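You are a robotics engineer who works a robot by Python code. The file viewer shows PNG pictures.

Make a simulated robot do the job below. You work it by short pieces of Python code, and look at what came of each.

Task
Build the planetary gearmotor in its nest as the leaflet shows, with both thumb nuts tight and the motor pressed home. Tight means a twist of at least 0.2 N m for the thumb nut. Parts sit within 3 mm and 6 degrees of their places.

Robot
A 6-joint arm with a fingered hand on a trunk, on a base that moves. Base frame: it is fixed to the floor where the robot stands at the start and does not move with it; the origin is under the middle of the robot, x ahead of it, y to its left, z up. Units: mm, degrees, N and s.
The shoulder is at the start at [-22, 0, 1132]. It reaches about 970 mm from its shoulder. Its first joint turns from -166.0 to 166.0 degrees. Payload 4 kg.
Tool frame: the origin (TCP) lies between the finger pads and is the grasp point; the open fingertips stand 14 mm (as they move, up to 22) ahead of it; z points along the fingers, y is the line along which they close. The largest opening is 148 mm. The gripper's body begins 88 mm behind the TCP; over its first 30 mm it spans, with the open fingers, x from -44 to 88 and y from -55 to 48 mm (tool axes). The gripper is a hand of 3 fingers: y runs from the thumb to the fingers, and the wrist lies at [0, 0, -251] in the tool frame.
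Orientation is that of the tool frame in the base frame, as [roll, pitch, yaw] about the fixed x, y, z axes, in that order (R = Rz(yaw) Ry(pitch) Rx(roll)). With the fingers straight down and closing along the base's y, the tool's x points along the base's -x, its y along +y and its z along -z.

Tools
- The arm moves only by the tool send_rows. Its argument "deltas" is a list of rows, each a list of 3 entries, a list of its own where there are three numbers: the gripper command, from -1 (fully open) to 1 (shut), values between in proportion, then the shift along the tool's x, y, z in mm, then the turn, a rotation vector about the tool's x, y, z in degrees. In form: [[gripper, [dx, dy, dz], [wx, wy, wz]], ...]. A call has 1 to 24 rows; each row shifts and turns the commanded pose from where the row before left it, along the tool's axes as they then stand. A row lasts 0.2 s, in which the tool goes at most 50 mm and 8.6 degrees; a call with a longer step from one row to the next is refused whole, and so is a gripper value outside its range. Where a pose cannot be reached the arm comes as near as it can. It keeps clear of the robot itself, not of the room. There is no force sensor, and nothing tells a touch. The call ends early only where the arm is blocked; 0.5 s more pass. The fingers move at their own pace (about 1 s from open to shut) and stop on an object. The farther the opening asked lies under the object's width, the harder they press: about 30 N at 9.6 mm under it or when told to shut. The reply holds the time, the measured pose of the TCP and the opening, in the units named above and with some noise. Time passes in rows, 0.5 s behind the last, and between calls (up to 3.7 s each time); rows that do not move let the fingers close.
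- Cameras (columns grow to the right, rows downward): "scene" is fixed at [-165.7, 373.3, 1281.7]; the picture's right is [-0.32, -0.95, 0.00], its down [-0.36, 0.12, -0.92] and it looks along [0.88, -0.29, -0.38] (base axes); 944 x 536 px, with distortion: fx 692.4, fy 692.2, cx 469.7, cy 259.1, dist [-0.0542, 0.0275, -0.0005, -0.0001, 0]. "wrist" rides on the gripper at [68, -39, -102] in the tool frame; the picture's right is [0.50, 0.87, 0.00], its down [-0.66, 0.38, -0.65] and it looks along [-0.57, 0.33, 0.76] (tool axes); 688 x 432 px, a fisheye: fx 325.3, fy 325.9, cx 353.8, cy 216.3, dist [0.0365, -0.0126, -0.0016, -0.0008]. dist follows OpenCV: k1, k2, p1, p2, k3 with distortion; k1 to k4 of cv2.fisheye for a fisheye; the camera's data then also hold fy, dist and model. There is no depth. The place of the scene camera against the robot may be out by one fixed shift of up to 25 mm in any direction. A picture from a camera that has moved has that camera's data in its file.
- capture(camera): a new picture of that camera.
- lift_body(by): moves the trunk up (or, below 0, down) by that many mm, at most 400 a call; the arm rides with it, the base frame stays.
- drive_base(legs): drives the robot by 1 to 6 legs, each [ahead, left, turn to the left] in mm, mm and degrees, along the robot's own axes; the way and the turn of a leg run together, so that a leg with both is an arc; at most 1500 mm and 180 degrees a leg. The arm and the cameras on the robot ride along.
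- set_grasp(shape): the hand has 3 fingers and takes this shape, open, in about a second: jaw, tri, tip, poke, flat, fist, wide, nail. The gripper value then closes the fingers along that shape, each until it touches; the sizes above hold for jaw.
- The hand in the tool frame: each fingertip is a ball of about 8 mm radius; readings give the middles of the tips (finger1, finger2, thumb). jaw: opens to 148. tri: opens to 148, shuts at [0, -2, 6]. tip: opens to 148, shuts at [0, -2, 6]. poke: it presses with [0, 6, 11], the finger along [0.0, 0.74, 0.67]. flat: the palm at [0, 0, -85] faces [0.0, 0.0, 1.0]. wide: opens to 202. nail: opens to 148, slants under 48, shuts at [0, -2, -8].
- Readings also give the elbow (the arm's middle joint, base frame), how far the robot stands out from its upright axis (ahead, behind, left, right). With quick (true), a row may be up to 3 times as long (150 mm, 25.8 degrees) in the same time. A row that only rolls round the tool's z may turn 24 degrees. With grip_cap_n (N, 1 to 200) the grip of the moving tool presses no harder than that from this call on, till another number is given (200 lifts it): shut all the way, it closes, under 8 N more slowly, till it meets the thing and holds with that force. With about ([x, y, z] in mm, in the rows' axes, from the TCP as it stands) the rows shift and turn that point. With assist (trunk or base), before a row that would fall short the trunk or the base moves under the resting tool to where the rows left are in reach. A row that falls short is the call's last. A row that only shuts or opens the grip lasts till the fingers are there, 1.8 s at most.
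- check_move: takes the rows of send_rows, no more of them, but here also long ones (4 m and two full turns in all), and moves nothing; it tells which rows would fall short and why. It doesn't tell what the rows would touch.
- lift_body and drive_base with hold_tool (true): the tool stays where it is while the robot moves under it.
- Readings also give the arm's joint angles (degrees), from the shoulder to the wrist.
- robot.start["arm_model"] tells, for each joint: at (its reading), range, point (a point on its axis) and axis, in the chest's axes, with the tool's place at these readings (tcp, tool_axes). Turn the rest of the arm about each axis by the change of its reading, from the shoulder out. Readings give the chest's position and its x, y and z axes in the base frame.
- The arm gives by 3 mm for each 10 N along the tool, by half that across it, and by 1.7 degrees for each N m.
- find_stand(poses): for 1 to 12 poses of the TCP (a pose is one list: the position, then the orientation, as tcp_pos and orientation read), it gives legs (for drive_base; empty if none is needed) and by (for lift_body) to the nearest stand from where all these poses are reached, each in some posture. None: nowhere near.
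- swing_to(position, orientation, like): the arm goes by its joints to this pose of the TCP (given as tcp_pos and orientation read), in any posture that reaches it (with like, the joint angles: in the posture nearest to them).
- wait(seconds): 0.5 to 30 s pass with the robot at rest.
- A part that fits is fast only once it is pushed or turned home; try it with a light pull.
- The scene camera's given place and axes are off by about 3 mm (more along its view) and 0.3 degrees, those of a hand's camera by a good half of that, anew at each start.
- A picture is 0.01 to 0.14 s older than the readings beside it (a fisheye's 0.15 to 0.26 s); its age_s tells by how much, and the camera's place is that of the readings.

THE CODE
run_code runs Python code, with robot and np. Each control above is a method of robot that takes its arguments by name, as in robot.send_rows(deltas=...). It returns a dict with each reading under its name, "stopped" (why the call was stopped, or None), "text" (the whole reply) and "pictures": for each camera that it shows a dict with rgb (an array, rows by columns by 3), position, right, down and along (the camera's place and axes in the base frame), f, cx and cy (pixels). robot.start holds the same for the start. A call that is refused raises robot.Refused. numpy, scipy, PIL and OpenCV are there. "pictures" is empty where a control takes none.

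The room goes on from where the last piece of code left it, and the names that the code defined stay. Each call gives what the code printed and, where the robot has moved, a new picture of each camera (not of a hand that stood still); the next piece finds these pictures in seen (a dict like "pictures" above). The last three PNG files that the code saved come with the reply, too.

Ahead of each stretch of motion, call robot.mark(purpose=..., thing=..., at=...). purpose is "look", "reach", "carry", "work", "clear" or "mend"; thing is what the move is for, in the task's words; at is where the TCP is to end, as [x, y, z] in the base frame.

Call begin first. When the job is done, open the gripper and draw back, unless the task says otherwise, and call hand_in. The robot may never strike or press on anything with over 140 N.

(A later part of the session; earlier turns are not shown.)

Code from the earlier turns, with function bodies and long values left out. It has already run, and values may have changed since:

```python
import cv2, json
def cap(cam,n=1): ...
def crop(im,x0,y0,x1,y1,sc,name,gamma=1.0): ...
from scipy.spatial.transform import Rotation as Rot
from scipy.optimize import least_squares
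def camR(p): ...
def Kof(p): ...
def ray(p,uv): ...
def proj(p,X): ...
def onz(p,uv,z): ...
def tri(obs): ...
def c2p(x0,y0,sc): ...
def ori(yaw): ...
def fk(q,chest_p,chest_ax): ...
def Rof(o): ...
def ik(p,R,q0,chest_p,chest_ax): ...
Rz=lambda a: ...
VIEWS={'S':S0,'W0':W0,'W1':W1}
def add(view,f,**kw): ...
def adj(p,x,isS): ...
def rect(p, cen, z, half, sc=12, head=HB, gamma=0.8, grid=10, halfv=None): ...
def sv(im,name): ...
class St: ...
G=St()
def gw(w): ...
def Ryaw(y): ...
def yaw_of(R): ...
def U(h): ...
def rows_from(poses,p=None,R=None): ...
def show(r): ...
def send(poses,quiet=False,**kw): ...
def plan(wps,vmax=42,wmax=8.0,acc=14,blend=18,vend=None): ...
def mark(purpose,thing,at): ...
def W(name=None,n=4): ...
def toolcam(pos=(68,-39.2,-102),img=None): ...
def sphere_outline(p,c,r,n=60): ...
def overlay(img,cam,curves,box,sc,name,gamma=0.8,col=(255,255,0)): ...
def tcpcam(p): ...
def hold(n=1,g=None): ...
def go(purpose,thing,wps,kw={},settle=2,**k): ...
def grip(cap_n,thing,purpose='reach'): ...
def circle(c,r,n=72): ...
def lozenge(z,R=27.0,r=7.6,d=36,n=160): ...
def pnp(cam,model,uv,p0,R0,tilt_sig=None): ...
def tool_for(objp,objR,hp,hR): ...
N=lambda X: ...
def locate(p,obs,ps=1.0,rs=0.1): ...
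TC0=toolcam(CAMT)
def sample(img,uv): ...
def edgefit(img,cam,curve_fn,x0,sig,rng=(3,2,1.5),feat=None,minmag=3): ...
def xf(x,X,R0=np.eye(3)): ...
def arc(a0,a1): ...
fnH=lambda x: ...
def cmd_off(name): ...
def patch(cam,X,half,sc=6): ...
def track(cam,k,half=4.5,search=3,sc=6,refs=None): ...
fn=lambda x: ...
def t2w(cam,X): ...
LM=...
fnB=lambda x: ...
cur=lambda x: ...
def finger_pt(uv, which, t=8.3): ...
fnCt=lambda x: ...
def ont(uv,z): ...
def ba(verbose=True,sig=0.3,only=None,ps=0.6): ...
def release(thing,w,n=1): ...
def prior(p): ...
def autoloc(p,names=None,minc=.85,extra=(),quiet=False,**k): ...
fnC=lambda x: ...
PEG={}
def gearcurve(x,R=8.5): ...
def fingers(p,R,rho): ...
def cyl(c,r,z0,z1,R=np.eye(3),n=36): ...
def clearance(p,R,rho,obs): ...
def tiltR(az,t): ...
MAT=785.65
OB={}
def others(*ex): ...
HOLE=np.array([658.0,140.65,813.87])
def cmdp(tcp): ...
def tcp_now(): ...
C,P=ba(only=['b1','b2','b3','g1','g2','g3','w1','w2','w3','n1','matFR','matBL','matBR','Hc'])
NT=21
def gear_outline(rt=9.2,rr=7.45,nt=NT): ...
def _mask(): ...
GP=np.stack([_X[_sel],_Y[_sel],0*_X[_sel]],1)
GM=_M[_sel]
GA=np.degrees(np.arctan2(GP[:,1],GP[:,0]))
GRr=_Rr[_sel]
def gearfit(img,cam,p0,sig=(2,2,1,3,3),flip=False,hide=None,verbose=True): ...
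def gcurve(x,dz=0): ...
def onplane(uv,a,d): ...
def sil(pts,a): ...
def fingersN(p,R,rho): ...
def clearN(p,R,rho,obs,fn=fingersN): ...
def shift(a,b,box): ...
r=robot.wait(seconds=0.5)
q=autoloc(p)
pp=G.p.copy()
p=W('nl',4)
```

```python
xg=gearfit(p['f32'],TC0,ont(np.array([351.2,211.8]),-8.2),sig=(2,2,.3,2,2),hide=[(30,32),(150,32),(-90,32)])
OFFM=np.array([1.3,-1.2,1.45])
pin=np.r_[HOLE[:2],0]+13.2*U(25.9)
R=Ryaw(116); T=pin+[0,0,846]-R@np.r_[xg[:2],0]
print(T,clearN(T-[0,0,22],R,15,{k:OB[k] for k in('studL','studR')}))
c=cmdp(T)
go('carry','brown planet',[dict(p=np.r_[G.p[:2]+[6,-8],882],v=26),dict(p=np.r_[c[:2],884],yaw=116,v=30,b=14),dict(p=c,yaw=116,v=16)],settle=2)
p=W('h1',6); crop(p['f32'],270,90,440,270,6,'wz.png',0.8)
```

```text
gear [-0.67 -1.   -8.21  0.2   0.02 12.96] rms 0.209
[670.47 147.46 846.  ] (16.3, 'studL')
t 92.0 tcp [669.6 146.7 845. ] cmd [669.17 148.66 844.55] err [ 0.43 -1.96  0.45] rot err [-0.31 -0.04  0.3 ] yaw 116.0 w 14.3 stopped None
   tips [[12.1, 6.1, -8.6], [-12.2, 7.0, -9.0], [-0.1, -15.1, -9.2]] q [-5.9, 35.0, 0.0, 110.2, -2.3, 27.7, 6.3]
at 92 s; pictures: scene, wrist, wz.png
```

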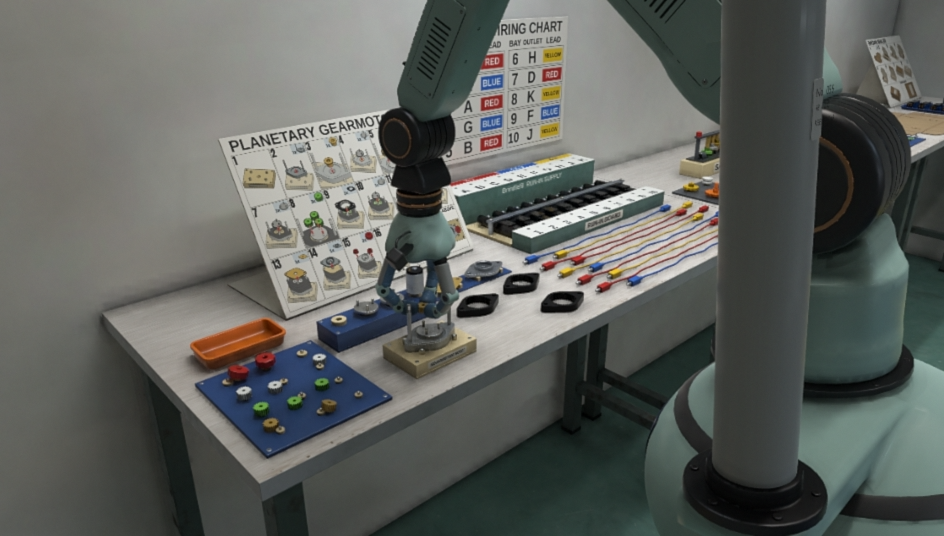

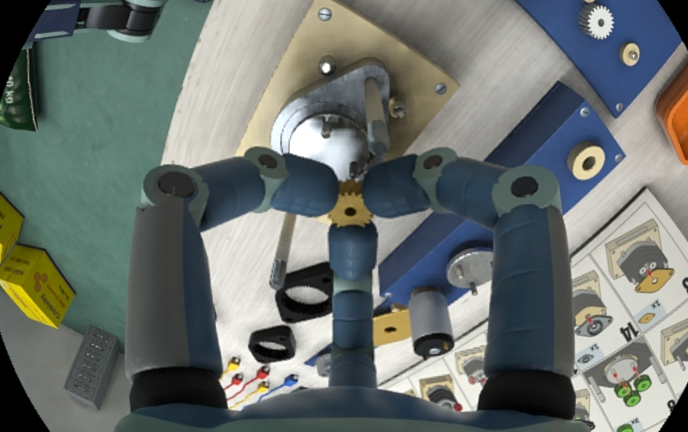

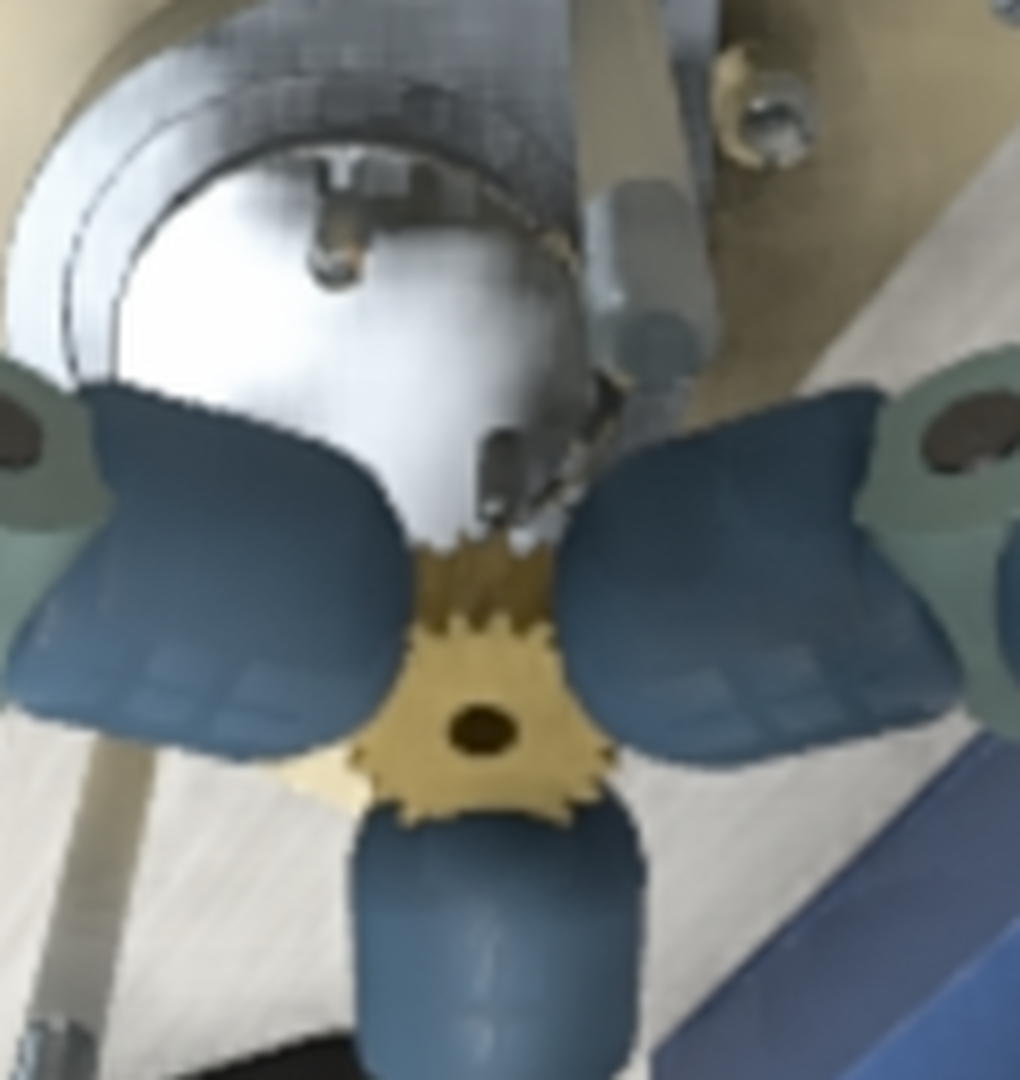

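```python
q=autoloc(p); print('off',t2w(q,[0,0,0])-G.p)
xg=gearfit(p['f32'],TC0,ont(np.array([350.0,211.2]),-8.2),sig=(2,2,.3,2,2),hide=[(30,32),(150,32),(-90,32)])
print('planet world',t2w(q,xg[:3]))
cs=[circle((*HOLE[:2],820.8),18.3,90),circle((*HOLE[:2],815.2),21,90)]
for a in (25.9,145.9):
    c_=np.r_[HOLE[:2],0]+13.2*U(a); cs+=[circle((c_[0],c_[1],820.8),2,16),sphere_outline(q,c_+[0,0,827.2],2,16)]
overlay(p['f32'],q,cs,(275,95,385,195),10,'wz.png')
print([ (k,P[k]) for k in ('c1a','c1b','c1c','Hc')])
```

```text
  loc shift [-0.64  0.03 -0.7 ] [ 0.03 -0.06 -0.08] {'bsFL': 0.18, 'bsFR': 0.04, 'w3': 0.1}
off [ 1.27 -1.38  1.22]
  gear [-0.65 -1.3  -8.32 -0.05  0.51 12.45] rms 0.214
planet world [669.55 146.19 854.1 ]
[('c1a', array([727.7 , 264.39, 828.75])), ('c1b', array([737.99, 243.45, 828.04])), ('c1c', array([749.59, 262.01, 829.9 ])), ('Hc', array([657.83, 140.7 , 813.75]))]
at 92 s; pictures: wz.png
```

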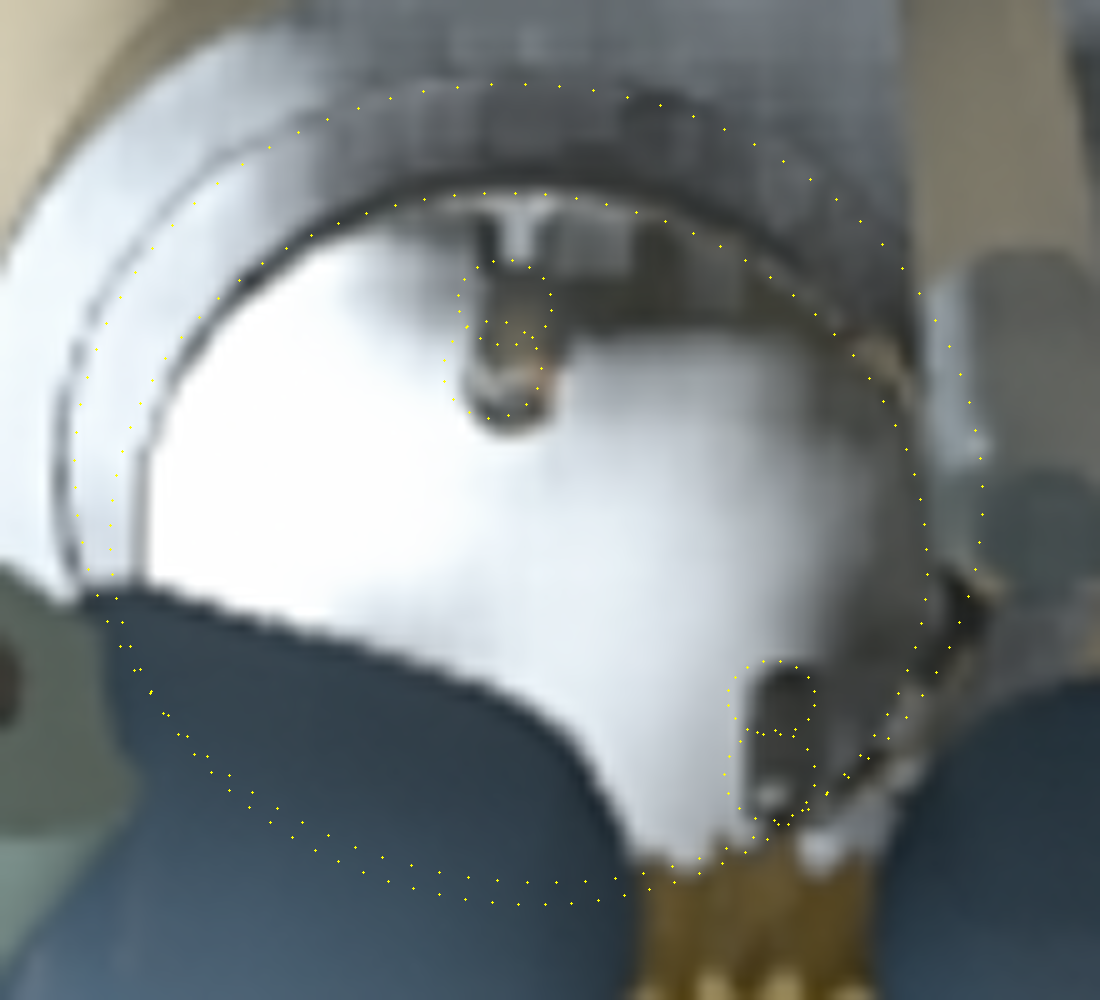

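```python
c=G.p+[0.5,0.5,0]; 
go('carry','brown planet',[dict(p=np.r_[c[:2],833],v=8,b=2),dict(p=np.r_[c[:2],822.6],v=3)],settle=2)
p=W('h1b',6); crop(p['f32'],270,110,440,280,6,'wz.png',0.8)
q=autoloc(p); print('off',t2w(q,[0,0,0])-G.p)
xg=gearfit(p['f32'],TC0,xg[:3],sig=(2,2,.3,2,2),hide=[(30,32),(150,32),(-90,32)])
print('planet world',t2w(q,xg[:3]))
```

```text
t 93.7 tcp [670.4 148.5 824.3] cmd [669.67 149.16 822.6 ] err [ 0.73 -0.66  1.7 ] rot err [-0.31 -0.04  0.3 ] yaw 116.0 w 14.3 stopped None
   tips [[12.1, 6.1, -8.6], [-12.2, 7.0, -9.0], [-0.1, -15.1, -9.2]] q [-5.9, 37.9, 0.0, 109.5, -2.4, 25.5, 6.4]
  loc shift [ 0.49 -0.17 -1.25] [ 0.05 -0.   -0.05] {'bsFL': 0.18, 'gc': 0.09, 'w3': 0.12}
off [ 2.61 -1.32  0.71]
  gear [-0.66 -1.25 -8.33  0.15  0.1  12.21] rms 0.225
planet world [671.43 146.73 831.65]
at 94 s; pictures: scene, wrist, wz.png
```

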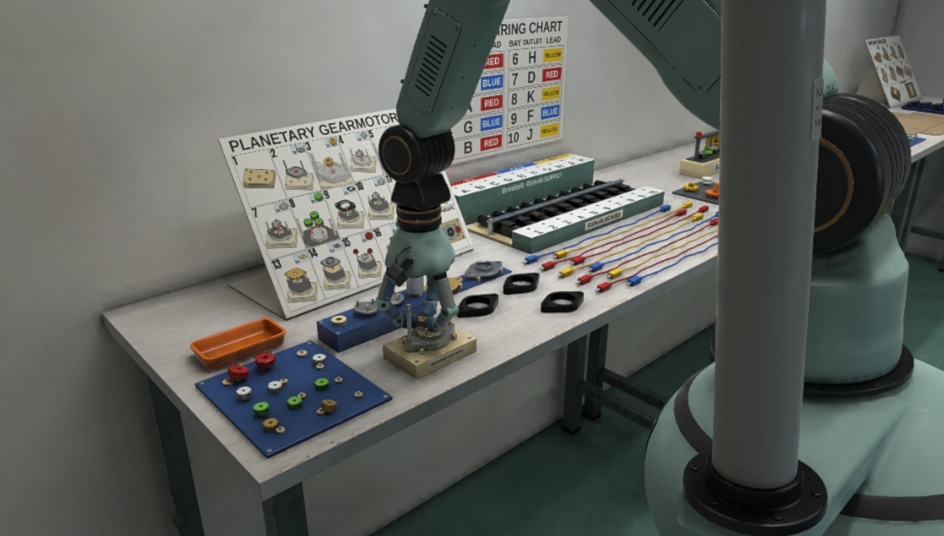

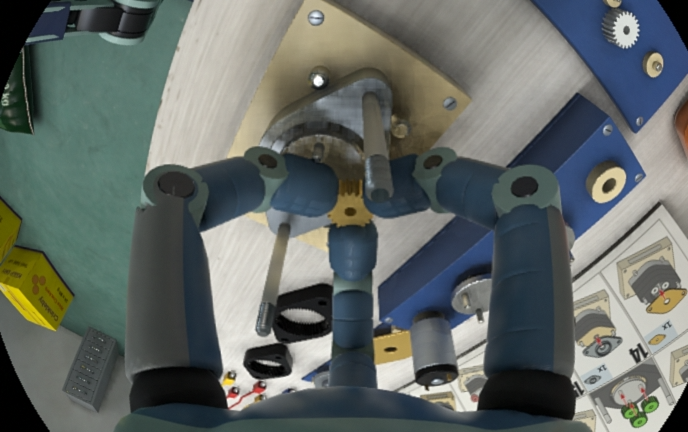

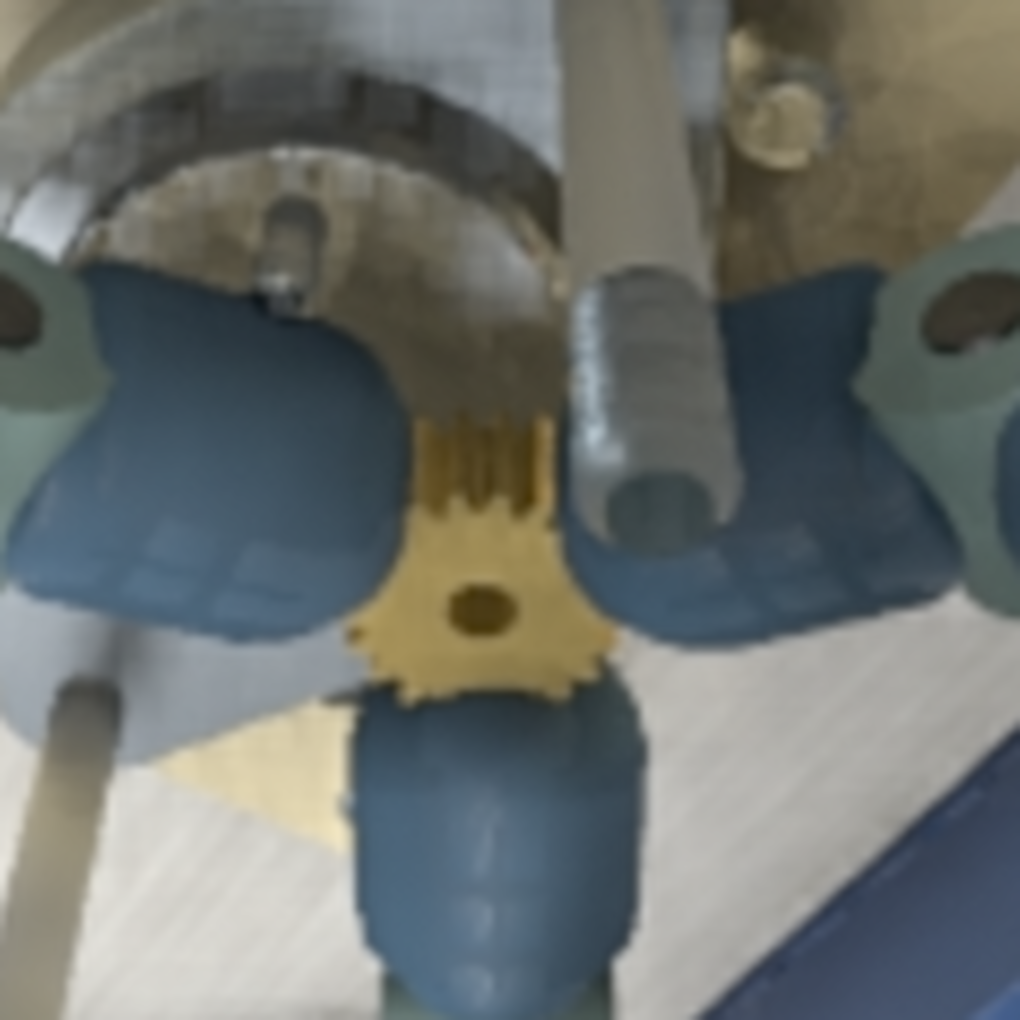

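```python
for k in ('nsFR','nsBR','nsFL','nsBL','HtL','HtR','HsL','pFL','pBL'): print(k,P[k],proj(prior(p),P[k])[0],proj(q,P[k])[0])
crop(p['f32'],290,0,480,130,6,'a.png',0.9)
mark('clear','brown planet',G.p+[0,0,22])
pp=G.p.copy()
send([(pp,G.R,gw(22)),(pp,G.R,gw(22))]+[(pp+[0,0,z],G.R,gw(24)) for z in (3,10,18,22,22,22)],grip_cap_n=200)
p=W('h1c',6); crop(p['f32'],270,90,440,270,6,'wz.png',0.8)
```

```text
nsFR [649.54  85.13 801.66] [225.64 195.7 ] [224.47 196.61]
nsBR [705.96 110.5  801.9 ] [331.13 243.11] [330.71 244.39]
nsFL [610.12 172.59 801.73] [316.04  17.19] [315.44  16.53]
nsBL [666.74 198.22 801.68] [449.38 102.58] [450.09 102.94]
HtL [643.01 173.02 871.58] [376.74 193.42] [376.58 195.47]
HtR [673.15 108.36 871.48] [262.37 331.47] [261.03 334.05]
HsL [642.79 173.13 816.43] [367.78  98.24] [367.68  98.47]
pFL [629.08 160.22 807.76] [317.45  79.74] [316.82  79.74]
pBL [662.96 175.56 807.59] [399.03 127.33] [399.24 127.89]
t 96.1 tcp [669. 148. 846.] cmd [669.67 149.16 844.6 ] err [-0.67 -1.16  1.4 ] rot err [-0.31 -0.04  0.3 ] yaw 116.0 w 23.5 stopped None
   tips [[16.7, 10.2, -8.0], [-16.8, 9.7, -7.9], [0.3, -19.3, -9.4]] q [-6.0, 34.9, 0.0, 110.0, -2.3, 27.9, 6.3]
at 96 s; pictures: scene, wrist, a.png, wz.png
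```

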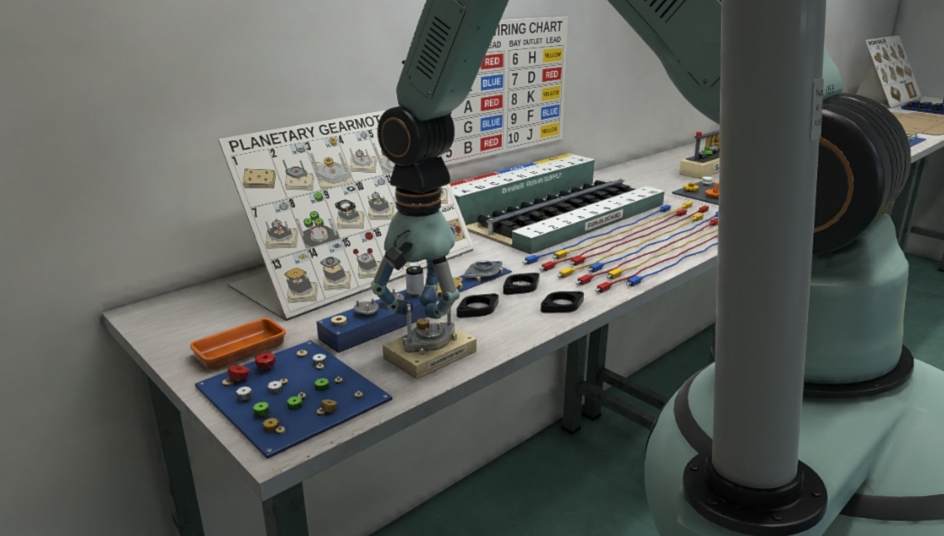

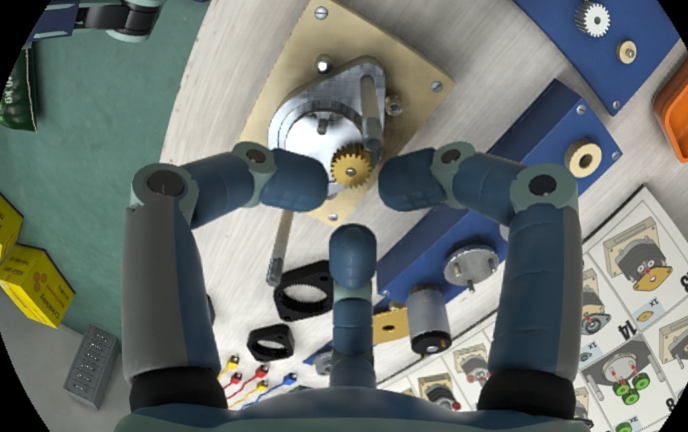

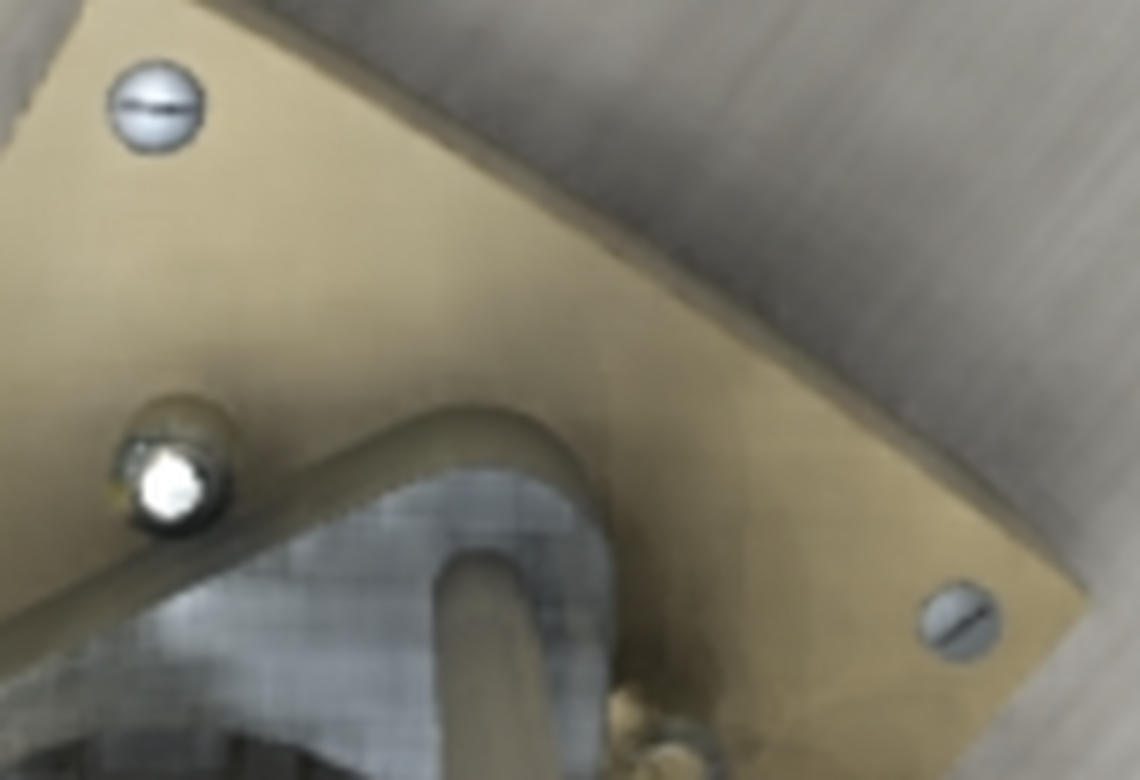

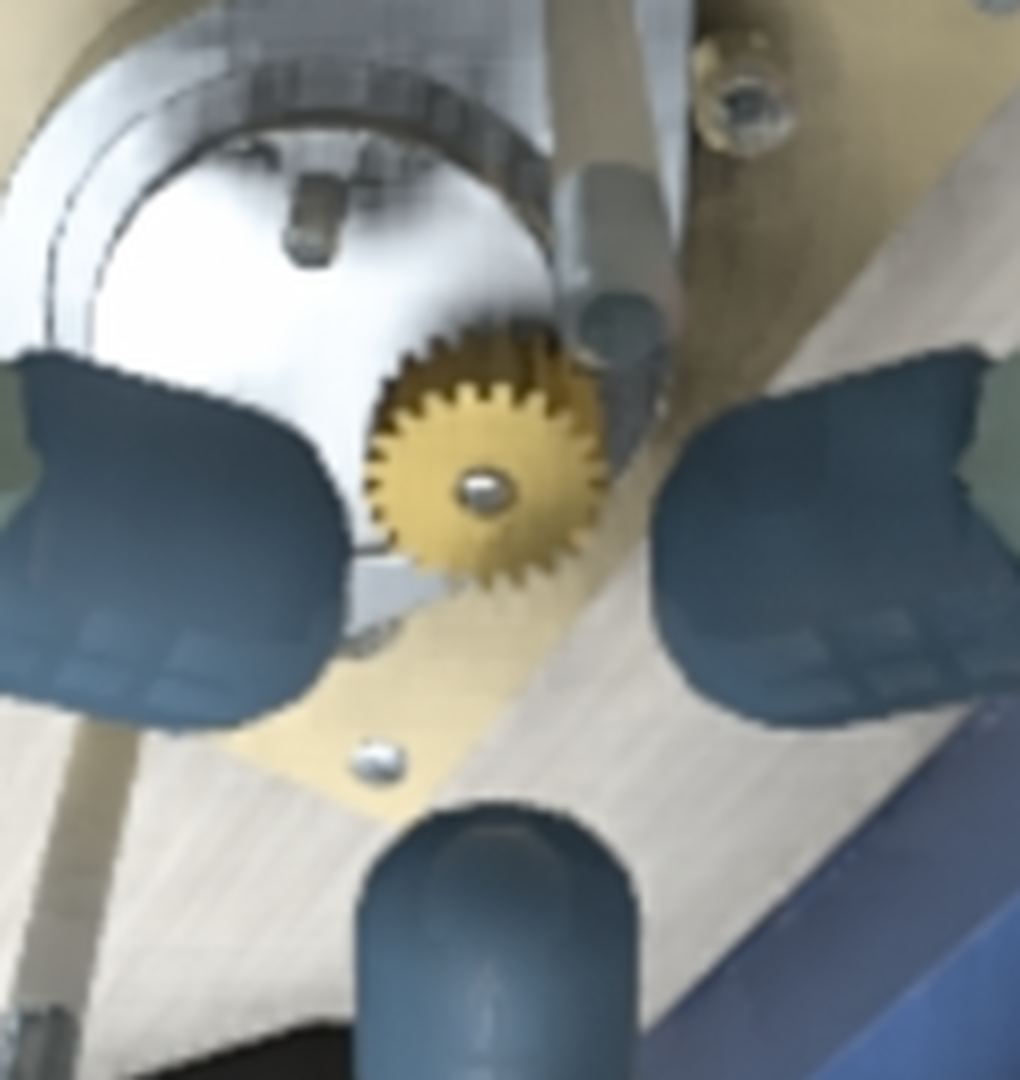

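```python
for k in ('nbFR','nbFL','pFR','pBR'): print(k,P[k])
a,b=VIEWS['h1'],VIEWS['h1c']
for nm,box in dict(nsFL=(317,13,333,22),nsBL=(433,82,447,96),studtop=(371,139,386,155),pFL=(318,58,336,76),bush=(567,142,606,182),w3=(583,14,617,40),motor=(412,318,456,358),ringA=(276,260,326,322),ringC=(248,325,298,363),leaf=(590,295,630,340),floor=(70,325,120,405)).items():
    try: print(nm,np.round(shift(a,b,box),2))
    except Exception as e: print(nm,e)
for v in ('h1','h1b','h1c'): print(v,VIEWS[v]['tcp'],VIEWS[v]['ori'],VIEWS[v]['cmd'][0],VIEWS[v]['age_s'])
```

```text
nbFR [646.14  76.49 780.74]
nbFL [602.14 174.77 780.38]
pFR [653.32 106.51 807.65]
pBR [687.09 121.63 807.81]
nsFL [-3.6  -1.2   0.95]
nsBL [-3.8  -2.    0.97]
studtop [-6.   -3.6   0.88]
pFL [-3.6  -1.6   0.98]
bush [-3.2  -2.4   0.99]
w3 [-3.8  -2.2   0.99]
motor [-2.4  -2.2   0.99]
ringA [-2.   -1.8   0.99]
ringC [-1.4 -1.4  1. ]
leaf [-1.8 -1.8  1. ]
floor [-0.4   0.    0.95]
h1 [669.6 146.7 845. ] [-179.9, 0.3, 116.3] [669.17 148.66 844.55] 0.246
h1b [670.4 148.5 824.3] [-179.9, 0.3, 116.3] [669.67 149.16 822.6 ] 0.242
h1c [669. 148. 846.] [-179.9, 0.3, 116.3] [669.67 149.16 844.6 ] 0.236
at 96 s; pictures: none, as the robot has not moved
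```

```python
def hidden(p,uv,rad=5):
    # finger-coloured surroundings
    a=np.linspace(0,2*np.pi,12,endpoint=False); c=sample(p['f32'],uv+np.stack([np.cos(a),np.sin(a)],1)*rad)
    f=(c[:,2]>c[:,0]*1.12)&(c[:,1]>c[:,0]*1.08)&(c[:,2]<c[:,1]*1.33)
    return f.mean()
def circobs(p,q,X,r,rng=(3.5,2,1.2)):
    uv=proj(q,X)[0]
    if not(8<uv[0]<680 and 8<uv[1]<395): return None
    fn=lambda x:[(circle((x[0],x[1],X[2]),x[2],40),np.ones(40))]
    x,e,n=edgefit(p['f32'],q,fn,[X[0],X[1],r],np.array([2,2,.15]),rng=rng)
    return proj(q,np.r_[x[:2],X[2]])[0],x,e,n
for v in ('h1','h1b','h1c'):
    p=VIEWS[v]; q=autoloc(p,quiet=True)
    for k,r_ in (('nsFL',2.9),('nsBL',2.9),('nsBR',2.9),('nsFR',2.9),('HtL',2.1),('HtR',2.1)):
        o=circobs(p,q,P[k],r_)
        if o: print(v,k,(o[1]-np.r_[P[k][:2],0]).round(2),o[2:],round(hidden(p,o[0],8),2))
```

```text
h1 nsFL [0.44 0.07 2.57] (0.42, 36) 0.0
h1 nsBL [ 0.37 -0.34  2.73] (0.3, 36) 0.0
h1 nsBR [ 0.55 -0.44  2.7 ] (0.26, 21) 0.17
h1 nsFR [-1.55  1.89  2.91] (0.1, 5) 1.0
h1 HtL [-0.05 -0.04  2.35] (0.47, 32) 0.42
h1 HtR [ 0.44 -0.44  2.01] (0.28, 36) 0.08
h1b nsFL [0.68 0.13 2.59] (0.46, 32) 0.0
h1b nsBL [ 0.34 -0.21  2.76] (0.32, 34) 0.0
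h1b nsBR [1.34 0.59 3.26] (0.23, 18) 0.75
h1b nsFR [-0.87 -2.8   2.93] (0.09, 15) 1.0
h1b HtL [0.32 0.53 1.93] (0.27, 36) 0.83
h1b HtR [0.07 0.41 1.89] (0.28, 39) 0.08
h1c nsFL [ 0.47 -0.02  2.53] (0.4, 32) 0.0
h1c nsBL [ 0.4  -0.27  2.73] (0.28, 34) 0.0
h1c nsBR [ 0.28 -0.41  2.81] (0.21, 31) 0.0
numpy/_core/fromnumeric.py:3860: RuntimeWarning: Mean of empty slice.
  return _methods._mean(a, axis=axis, dtype=dtype,
numpy/_core/_methods.py:144: RuntimeWarning: invalid value encountered in scalar divide
  ret = ret.dtype.type(ret / rcount)
h1c nsFR [0.  0.  2.9] (nan, 0) 1.0
h1c HtL [-0.08  0.03  2.28] (0.38, 31) 0.17
h1c HtR [ 0.57 -0.34  2.03] (0.32, 36) 0.0
at 96 s; pictures: none, as the robot has not moved
```

```python
def fingersC(p,R,rho):
    rho=np.broadcast_to(rho,3); out=[]
    for a,r_ in zip((30,150,-90),rho):
        e=U(a); Z=np.array([0,0,1.])
        pts=[e*(r_+.3)+Z*-8,e*(r_+21.4)+Z*-12.8,e*(61+(r_-22)*.75)+Z*-41.5,e*31+Z*-88]
        pts=[p+R@q for q in pts]
        out+=[(pts[0],pts[1],8.3),(pts[1],pts[2],9.0),(pts[2],pts[3],9.5)]
    return out
OB.pop('b3',None)
def scan(c,ex,z=MAT+0.4,rhos=(21,17.5,14.3),yaws=range(116,236,4),top=6):
    res=[]
    for yw in yaws:
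        v=[clearN(np.r_[c[:2],z],Ryaw(yw),rho,others(*ex),fingersC) for rho in rhos]
        res.append((min(v),yw))
    return sorted(res,reverse=True)[:top]
b2t=PEG['pb2']+15.5*U(294)
print('b2',scan(b2t,['b2']))
print('b1',scan(P['b1'],['b1','b2']))
ex=['b1','b2']
for k in ('g3','g2','g1','w3','w2','w1'):
    ex.append(k); print(k,scan(P[k],ex,z=P[k][2]-8.2 if k in('g1','w1') else MAT+.4))
```

```text
b2 [((-1.4, 'pg2'), 188), ((-1.5, 'pb2'), 184), ((-2.0, 'pg2'), 192), ((-2.2, 'pb2'), 180), ((-2.3, 'pb3'), 196), ((-2.8, 'pb2'), 176)]
b1 [((1.4, 'g1'), 200), ((0.7, 'pb1'), 204), ((-0.1, 'pb1'), 208), ((-0.5, 'g1'), 196), ((-0.9, 'pb1'), 212), ((-2.6, 'g1'), 192)]
g3 [((2.0, 'pg2'), 124), ((1.8, 'w2'), 120), ((0.5, 'pg2'), 128), ((0.4, 'w2'), 116), ((-0.4, 'w2'), 232), ((-0.7, 'w2'), 228)]
g2 [((0.3, 'w2'), 196), ((-0.1, 'pg2'), 200), ((-1.0, 'pg2'), 204), ((-1.2, 'w2'), 156), ((-2.0, 'pg2'), 208), ((-2.1, 'g1'), 152)]
g1 [((7.7, 'pb1'), 216), ((7.5, 'pg2'), 212), ((6.6, 'pg2'), 208), ((5.8, 'w1'), 204), ((5.5, 'pb1'), 220), ((3.6, 'pb1'), 224)]
w3 [((2.5, 'pw3'), 148), ((1.8, 'pw3'), 144), ((1.7, 'pw3'), 152), ((1.0, 'pw3'), 140), ((0.9, 'pw3'), 156), ((0.2, 'pw3'), 136)]
w2 [((-1.6, 'n1'), 180), ((-2.4, 'n2'), 176), ((-3.7, 'n1'), 184), ((-3.9, 'n1'), 208), ((-4.1, 'pw2'), 212), ((-5.1, 'n2'), 172)]
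w1 [((11.6, 'n2'), 224), ((10.5, 'pw2'), 220), ((9.2, 'n2'), 228), ((8.9, 'pw2'), 216), ((7.5, 'pw2'), 212), ((7.4, 'pw2'), 196)]
at 96 s; pictures: none, as the robot has not moved
```

```python
for v in ('mend1','b3g','b3d','b3g2','b3g4','nd','nd2','ng2','nl'):
    p=VIEWS[v]; q=autoloc(p,quiet=True); T=t2w(q,[0,0,0]); print(v,p['cmd'][0].round(2),'off',(T-p['cmd'][0]).round(2),'z-MAT',round(T[2]-MAT,2))
for d in (14,15.5,17):
    for a in (280,294,308):
        c=PEG['pb2']+d*U(a); print(d,a,scan(c,['b2'],rhos=(19.5,17,14.3),yaws=range(170,206,2),top=2))
```

```text
mend1 [584.22 254.98 804.15] off [ 1.29 -0.69  1.13] z-MAT 19.63
b3g [587.81 260.95 801.55] off [ 1.99 -1.12  2.48] z-MAT 18.38
b3d [587.97 261.2  799.45] off [ 1.73 -1.18  2.27] z-MAT 16.07
b3g2 [587.97 261.2  799.45] off [ 1.7  -0.51  1.55] z-MAT 15.35
b3g4 [587.43 260.6  801.15] off [ 1.82 -1.04  2.31] z-MAT 17.81
nd [588.21 258.32 786.55] off [ 1.34 -0.55  1.29] z-MAT 2.19
nd2 [588.21 258.32 783.05] off [ 1.61 -0.52  3.  ] z-MAT 0.4
ng2 [588.21 258.32 784.25] off [ 1.38 -0.49  2.14] z-MAT 0.74
nl [588.21 258.32 800.25] off [ 1.18 -1.71  1.37] z-MAT 15.97
14 280 [((1.2, 'pb2'), 186), ((1.1, 'pg2'), 188)]
14 294 [((-1.1, 'pb2'), 188), ((-1.3, 'pg2'), 192)]
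14 308 [((-3.0, 'pb3'), 194), ((-3.1, 'pg2'), 192)]
15.5 280 [((1.9, 'pg2'), 188), ((1.8, 'pb2'), 186)]
15.5 294 [((-0.7, 'pb2'), 188), ((-0.8, 'pg2'), 190)]
15.5 308 [((-2.9, 'pb2'), 190), ((-3.0, 'pg2'), 192)]
17 280 [((2.6, 'pg2'), 188), ((2.6, 'pb2'), 186)]
17 294 [((-0.0, 'pb2'), 188), ((-0.2, 'pg2'), 190)]
17 308 [((-2.4, 'pb2'), 190), ((-2.8, 'pb2'), 188)]
at 96 s; pictures: none, as the robot has not moved
```

```python
OFFM=np.array([1.5,-0.9,1.3])
b2t=PEG['pb2']+16*U(282); c=cmdp(np.r_[b2t[:2],812])
go('reach','brown planet',[dict(p=np.r_[G.p[:2],884],v=26),dict(p=np.r_[c[:2]+[22,-34],880],yaw=172,w=28,v=34,b=25),dict(p=c+[0,0,16],yaw=187,w=28,v=28,b=10),dict(p=c,yaw=187,w=28,v=12)],settle=3)
p=W('b2h',6); q=autoloc(p,[k for k in LM if k!='b2']); print('off',t2w(q,[0,0,0])-G.p)
crop(p['f32'],270,90,440,270,6,'wz.png',0.8)
```

```text
t 99.6 tcp [556.  292.1 810.2] cmd [555.42 293.24 810.7 ] err [ 0.58 -1.14 -0.5 ] rot err [-0.1  -0.01  0.4 ] yaw 187.0 w 27.9 stopped None
   tips [[19.2, 10.5, -8.6], [-19.1, 10.5, -8.7], [-0.5, -21.4, -9.2]] q [-27.6, 41.0, 0.0, 107.1, -7.8, 25.9, -38.1]
  loc shift [0.04 0.25 0.55] [-0.15 -0.09  0.42] {'matFR': 0.19, 'g3': 1.38, 'g2': 0.06, 'w3': 0.15, 'g1': 0.15, 'w1': 0.31, 'b1': 0.28}
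off [ 1.48 -0.31  1.97]
at 100 s; pictures: scene, wrist, wz.png
```

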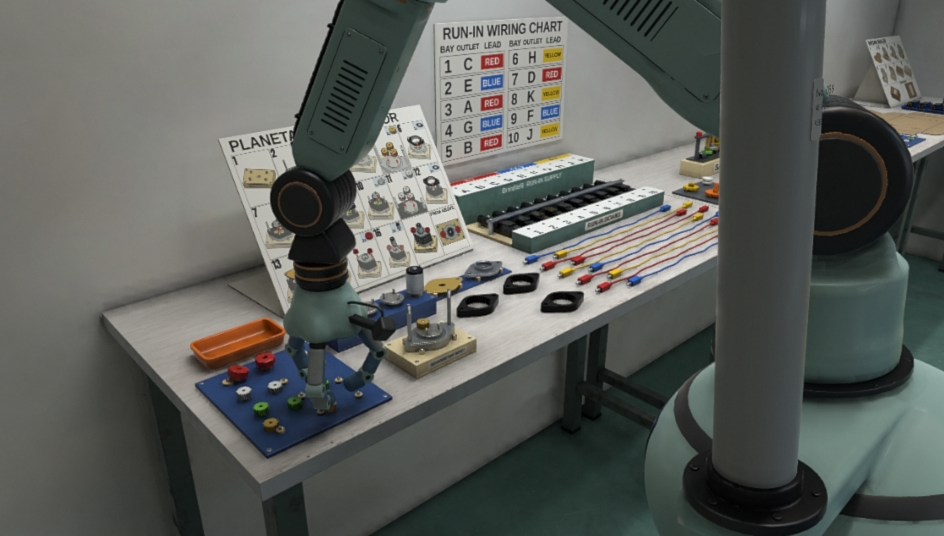

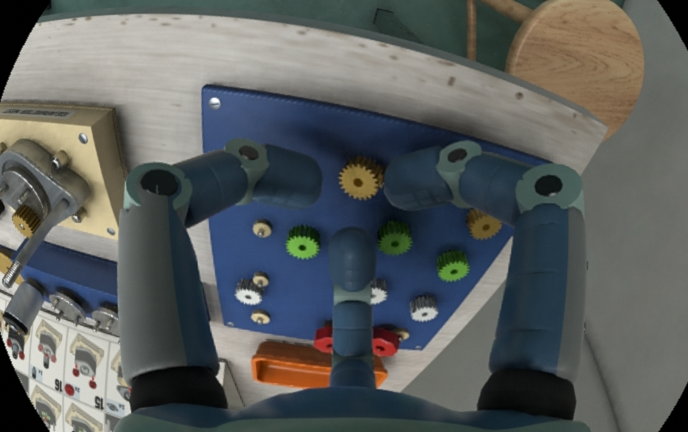

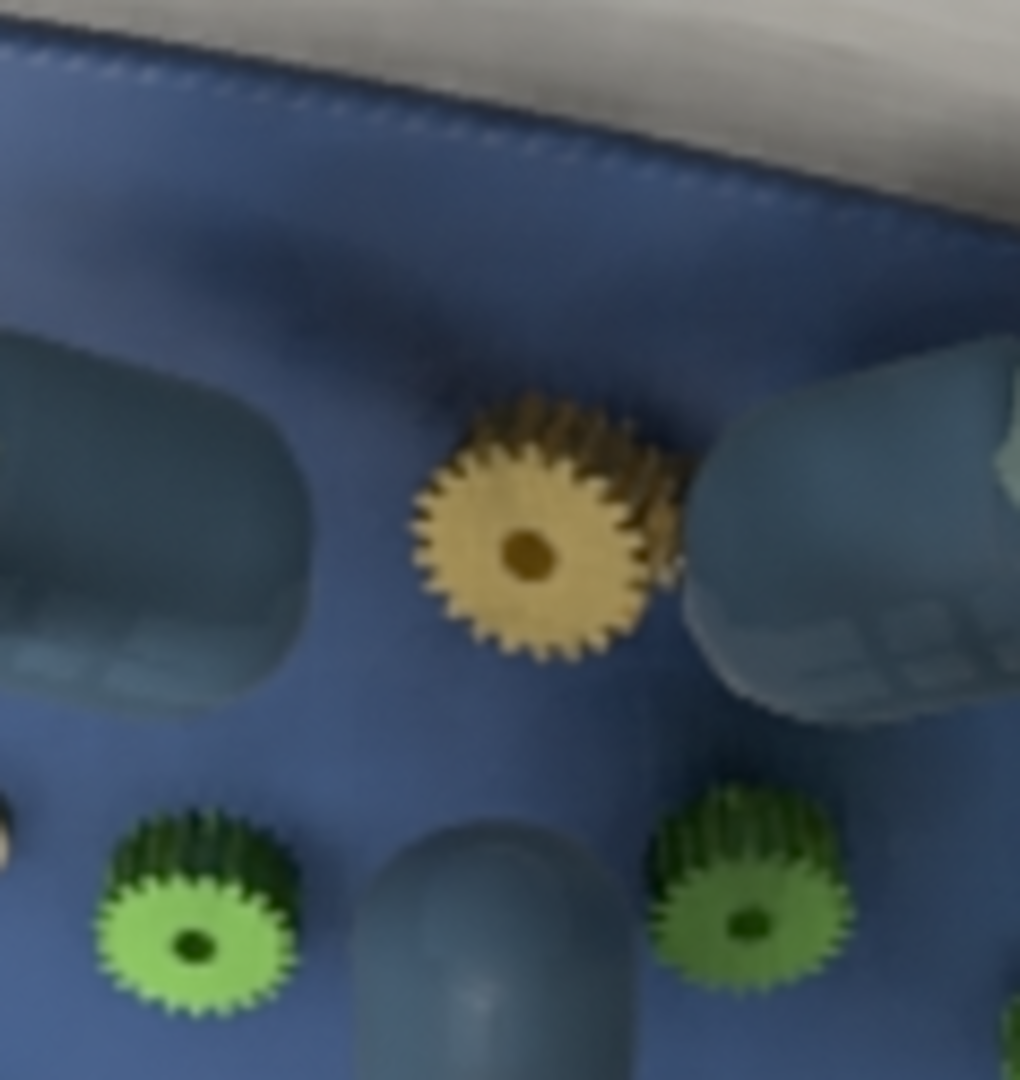

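```python
LM=[k for k in LM if k!='b2']
q=autoloc(p,[k for k in LM if k!='g3']); T=t2w(q,[0,0,0]); print('off',T-G.p)
x=gearfit(p['f32'],q,P['b2'],sig=(1,1,.5,30,30))
Rg=Rot.from_rotvec(np.radians([x[3],x[4],0])).as_matrix(); n=Rg[:,2]; print('tilt',np.degrees(np.arccos(n[2])),np.degrees(np.arctan2(n[1],n[0]))%360)
ob=cyl(x[:3],9.2,-9.1,0,Rg)
for d in (14,15,16):
  for a in (282,286):
    c=PEG['pb2']+d*U(a)
    print(d,a,[min(clearN(np.r_[c[:2],z],G.R,rho,{'b2':ob},fingersC) for z in np.arange(MAT+.4,805,2)) for rho in (22,)],[clearN(np.r_[c[:2],MAT+.4],G.R,rho,others('b2'),fingersC) for rho in (22,17,14.3)])
print(gearfit(p['f32'],q,P['g3'],sig=(2,2,.2,1,1)),P['g3'])
```

```text
loc shift [0.02 0.21 0.52] [-0.17 -0.09  0.43] {'matFR': 0.16, 'g2': 0.12, 'w3': 0.1, 'g1': 0.21, 'w1': 0.26, 'b1': 0.23}
off [ 1.5  -0.34  1.97]
  gear [559.01 296.99 796.04   0.04   0.25  15.31] rms 0.343
tilt 0.2515441146097529 350.0589251875259
14 282 [(1.3, 'b2')] [(-1.0, 'pg2'), (2.4, 'pb2'), (1.0, 'pb2')]
14 286 [(2.1, 'b2')] [(-1.5, 'pg2'), (1.5, 'pb2'), (0.2, 'pb2')]
15 282 [(0.8, 'b2')] [(-0.5, 'pg2'), (2.6, 'pb2'), (1.4, 'pb2')]
15 286 [(1.8, 'b2')] [(-1.0, 'pg2'), (1.7, 'pb2'), (0.6, 'pb2')]
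16 282 [(0.5, 'b2')] [(0.1, 'pg2'), (3.0, 'pb2'), (1.9, 'pb2')]
16 286 [(1.6, 'b2')] [(-0.4, 'pg2'), (2.0, 'pb2'), (1.0, 'pb2')]
  gear [611.61 299.26 794.4   -0.02   0.6   14.53] rms 0.224
[611.61 299.26 794.4   -0.02   0.6   14.53] [611.13 299.49 794.52]
at 100 s; pictures: none, as the robot has not moved
```

```python
def numjac(f,steps):
    def J(x):
        return np.stack([(f(x+np.eye(len(x))[i]*s)-f(x-np.eye(len(x))[i]*s))/(2*s) for i,s in enumerate(steps)],1)
    return J
def gearfit(img,cam,p0,sig=(2,2,1,3,3),hide=None,verbose=True,t0=(0,0),srch=2.4):
    face=np.median(sample(img,proj(cam,np.array(p0)+circle((0,0,0),4.6,24))),0)
    F=np.clip(1-np.linalg.norm((img-face)/np.maximum(face,40),axis=2)/0.75,0,1)[...,None].astype(np.float32)
    def pts(x): return GP@(Rot.from_rotvec(np.radians([x[3],x[4],0])).as_matrix()@Rz(x[5])).T+x[:3]
    def wts(x):
        w=np.ones(len(GP))
        for a,hw in (hide or []): w[(np.abs((GA+x[5]-a+180)%360-180)<hw)&(GRr>5)]=0
        return w
    p0=np.array(p0,float); best=None
    for dx in np.arange(-srch,srch+.01,.4):
        for dy in np.arange(-srch,srch+.01,.4):
            x=np.r_[p0+[dx,dy,0],t0,0]; c=np.sum((sample(F,proj(cam,pts(x)[::3]))[:,0]-GM[::3])**2*np.where(GRr[::3]<5,4,wts(x)[::3]))
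            if best is None or c<best[0]: best=(c,x)
    x=best[1]
    for it in range(2):
        cs=[]
        for ph in np.arange(0,360/NT,1.5):
            y=x.copy();y[5]=ph; cs.append((np.sum((sample(F,proj(cam,pts(y)))[:,0]-GM)**2*wts(y)),ph))
        x[5]=min(cs)[1]; w=wts(x)
        f=lambda x:np.r_[(sample(F,proj(cam,pts(x)))[:,0]-GM)*w/.9,(x[:3]-p0)/np.array(sig[:3]),(x[3:5]-t0)/np.array(sig[3:5])]
        s=least_squares(f,x,jac=numjac(f,[.1,.1,.15,1,1,.7]),x_scale=[1,1,1,5,5,5]); x=s.x
    if verbose: print('  gear',x,'rms',round(float(np.sqrt(np.mean(s.fun[:-5][w>0]**2))),3))
    return x
x=gearfit(p['f32'],q,P['b2'],sig=(1,1,.5,30,30),t0=(16,7))
Rg=Rot.from_rotvec(np.radians([x[3],x[4],0])).as_matrix(); n=Rg[:,2]; print('tilt',np.degrees(np.arccos(n[2])),np.degrees(np.arctan2(n[1],n[0]))%360)
ob=cyl(x[:3],9.2,-9.1,0,Rg)
for d in (14,15,16):
  for a in (282,286):
    c=PEG['pb2']+d*U(a)
    print(d,a,[min(clearN(np.r_[c[:2],z],G.R,rho,{'b2':ob},fingersC) for z in np.arange(MAT+.4,805,2)) for rho in (22,)])
HID=[(30,32),(150,32),(-90,32)]
for v,uv in (('nl',(351.2,211.8)),('h1',(350,211.2)),('h1b',(350,211.2))):
    gearfit(VIEWS[v]['f32'],TC0,ont(np.array(uv),-8.2),sig=(2,2,1,10,10),hide=HID)
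for k in ('g3','g2','g1','b1','w1','w3'): print(k,P[k]); gearfit(p['f32'],q,P[k],sig=(2,2,.2,5,5))
```

```text
gear [558.95 296.67 796.26  15.55  10.08  10.55] rms 0.168
tilt 18.528585623424533 302.96453513804835
14 282 [(1.4, 'b2')]
14 286 [(2.3, 'b2')]
15 282 [(1.1, 'b2')]
15 286 [(2.0, 'b2')]
16 282 [(0.7, 'b2')]
16 286 [(1.8, 'b2')]
  gear [-0.49 -1.07 -8.49  1.75 -0.56 13.25] rms 0.205
  gear [-0.87 -1.19 -8.04  0.26  0.94 12.6 ] rms 0.213
  gear [-0.39 -1.42 -8.7   0.19  1.65 12.09] rms 0.221
g3 [611.13 299.49 794.52]
  gear [611.48 299.19 794.5   -0.22   2.04  14.51] rms 0.22
g2 [579.06 337.09 794.63]
  gear [578.87 336.89 794.63  -4.18   2.11   1.5 ] rms 0.262
g1 [572.78 377.42 798.72]
  gear [572.89 377.16 798.78  -2.07   1.08   1.73] rms 0.232
b1 [540.91 368.26 794.95]
  gear [541.01 367.97 794.86  -1.5    3.08   0.34] rms 0.267
w1 [614.74 396.29 798.72]
  gear [614.92 396.4  798.77   0.27   0.47   3.33] rms 0.237
w3 [675.41 294.71 794.73]
  gear [675.37 294.59 794.67  -0.72   0.69   3.78] rms 0.227
at 100 s; pictures: none, as the robot has not moved
```

```python
P['g3']=np.array([611.5,299.2,794.55])
tg=PEG['pb2']+16*U(283); c=np.r_[tg[:2]-[1.5,-0.5],783.8]
go('reach','brown planet',[dict(p=c+[0,0,10],v=9,b=2),dict(p=c,v=5)],settle=1)
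grip(5,'brown planet')
r=robot.wait(seconds=0.5); G.last=r; show(r)
p=W('b2g',6); q=autoloc(p); print('off',t2w(q,[0,0,0])-G.p)
crop(p['f32'],270,130,440,290,6,'wz.png',0.7)
```

```text
t 101.1 tcp [555.2 291.2 784.8] cmd [555.69 292.9  783.8 ] err [-0.49 -1.7   1.  ] rot err [-0.1  -0.01  0.4 ] yaw 187.0 w 27.9 stopped None
   tips [[18.8, 11.0, -8.5], [-19.3, 9.7, -7.4], [0.4, -21.5, -8.7]] q [-27.4, 44.4, 0.0, 106.1, -8.6, 23.4, -37.5]
t 101.8 tcp [555.2 291.3 785.2] cmd [555.69 292.9  783.8 ] err [-0.49 -1.6   1.4 ] rot err [-0.1  -0.01  0.4 ] yaw 187.0 w 15.0 stopped None
   tips [[14.1, 8.5, -8.8], [-14.3, 7.8, -8.6], [0.2, -14.1, -8.0]] q [-27.5, 44.4, 0.0, 106.1, -8.6, 23.4, -37.5]
t 102.3 tcp [555.1 291.  784.8] cmd [555.69 292.9  783.8 ] err [-0.59 -1.9   1.  ] rot err [-0.1  -0.01  0.4 ] yaw 187.0 w 13.0 stopped None
   tips [[13.9, 8.3, -9.7], [-13.9, 8.0, -9.2], [0.4, -10.9, -9.4]] q [-27.4, 44.4, 0.0, 106.1, -8.5, 23.4, -37.5]
  loc shift [-0.53 -0.72  1.38] [0.   0.03 0.01] {'matFR': 0.32, 'g3': 0.61, 'g2': 0.1, 'w3': 0.1, 'g1': 0.27, 'w1': 0.17}
off [ 0.72 -1.04  2.8 ]
at 102 s; pictures: scene, wrist, wz.png
```

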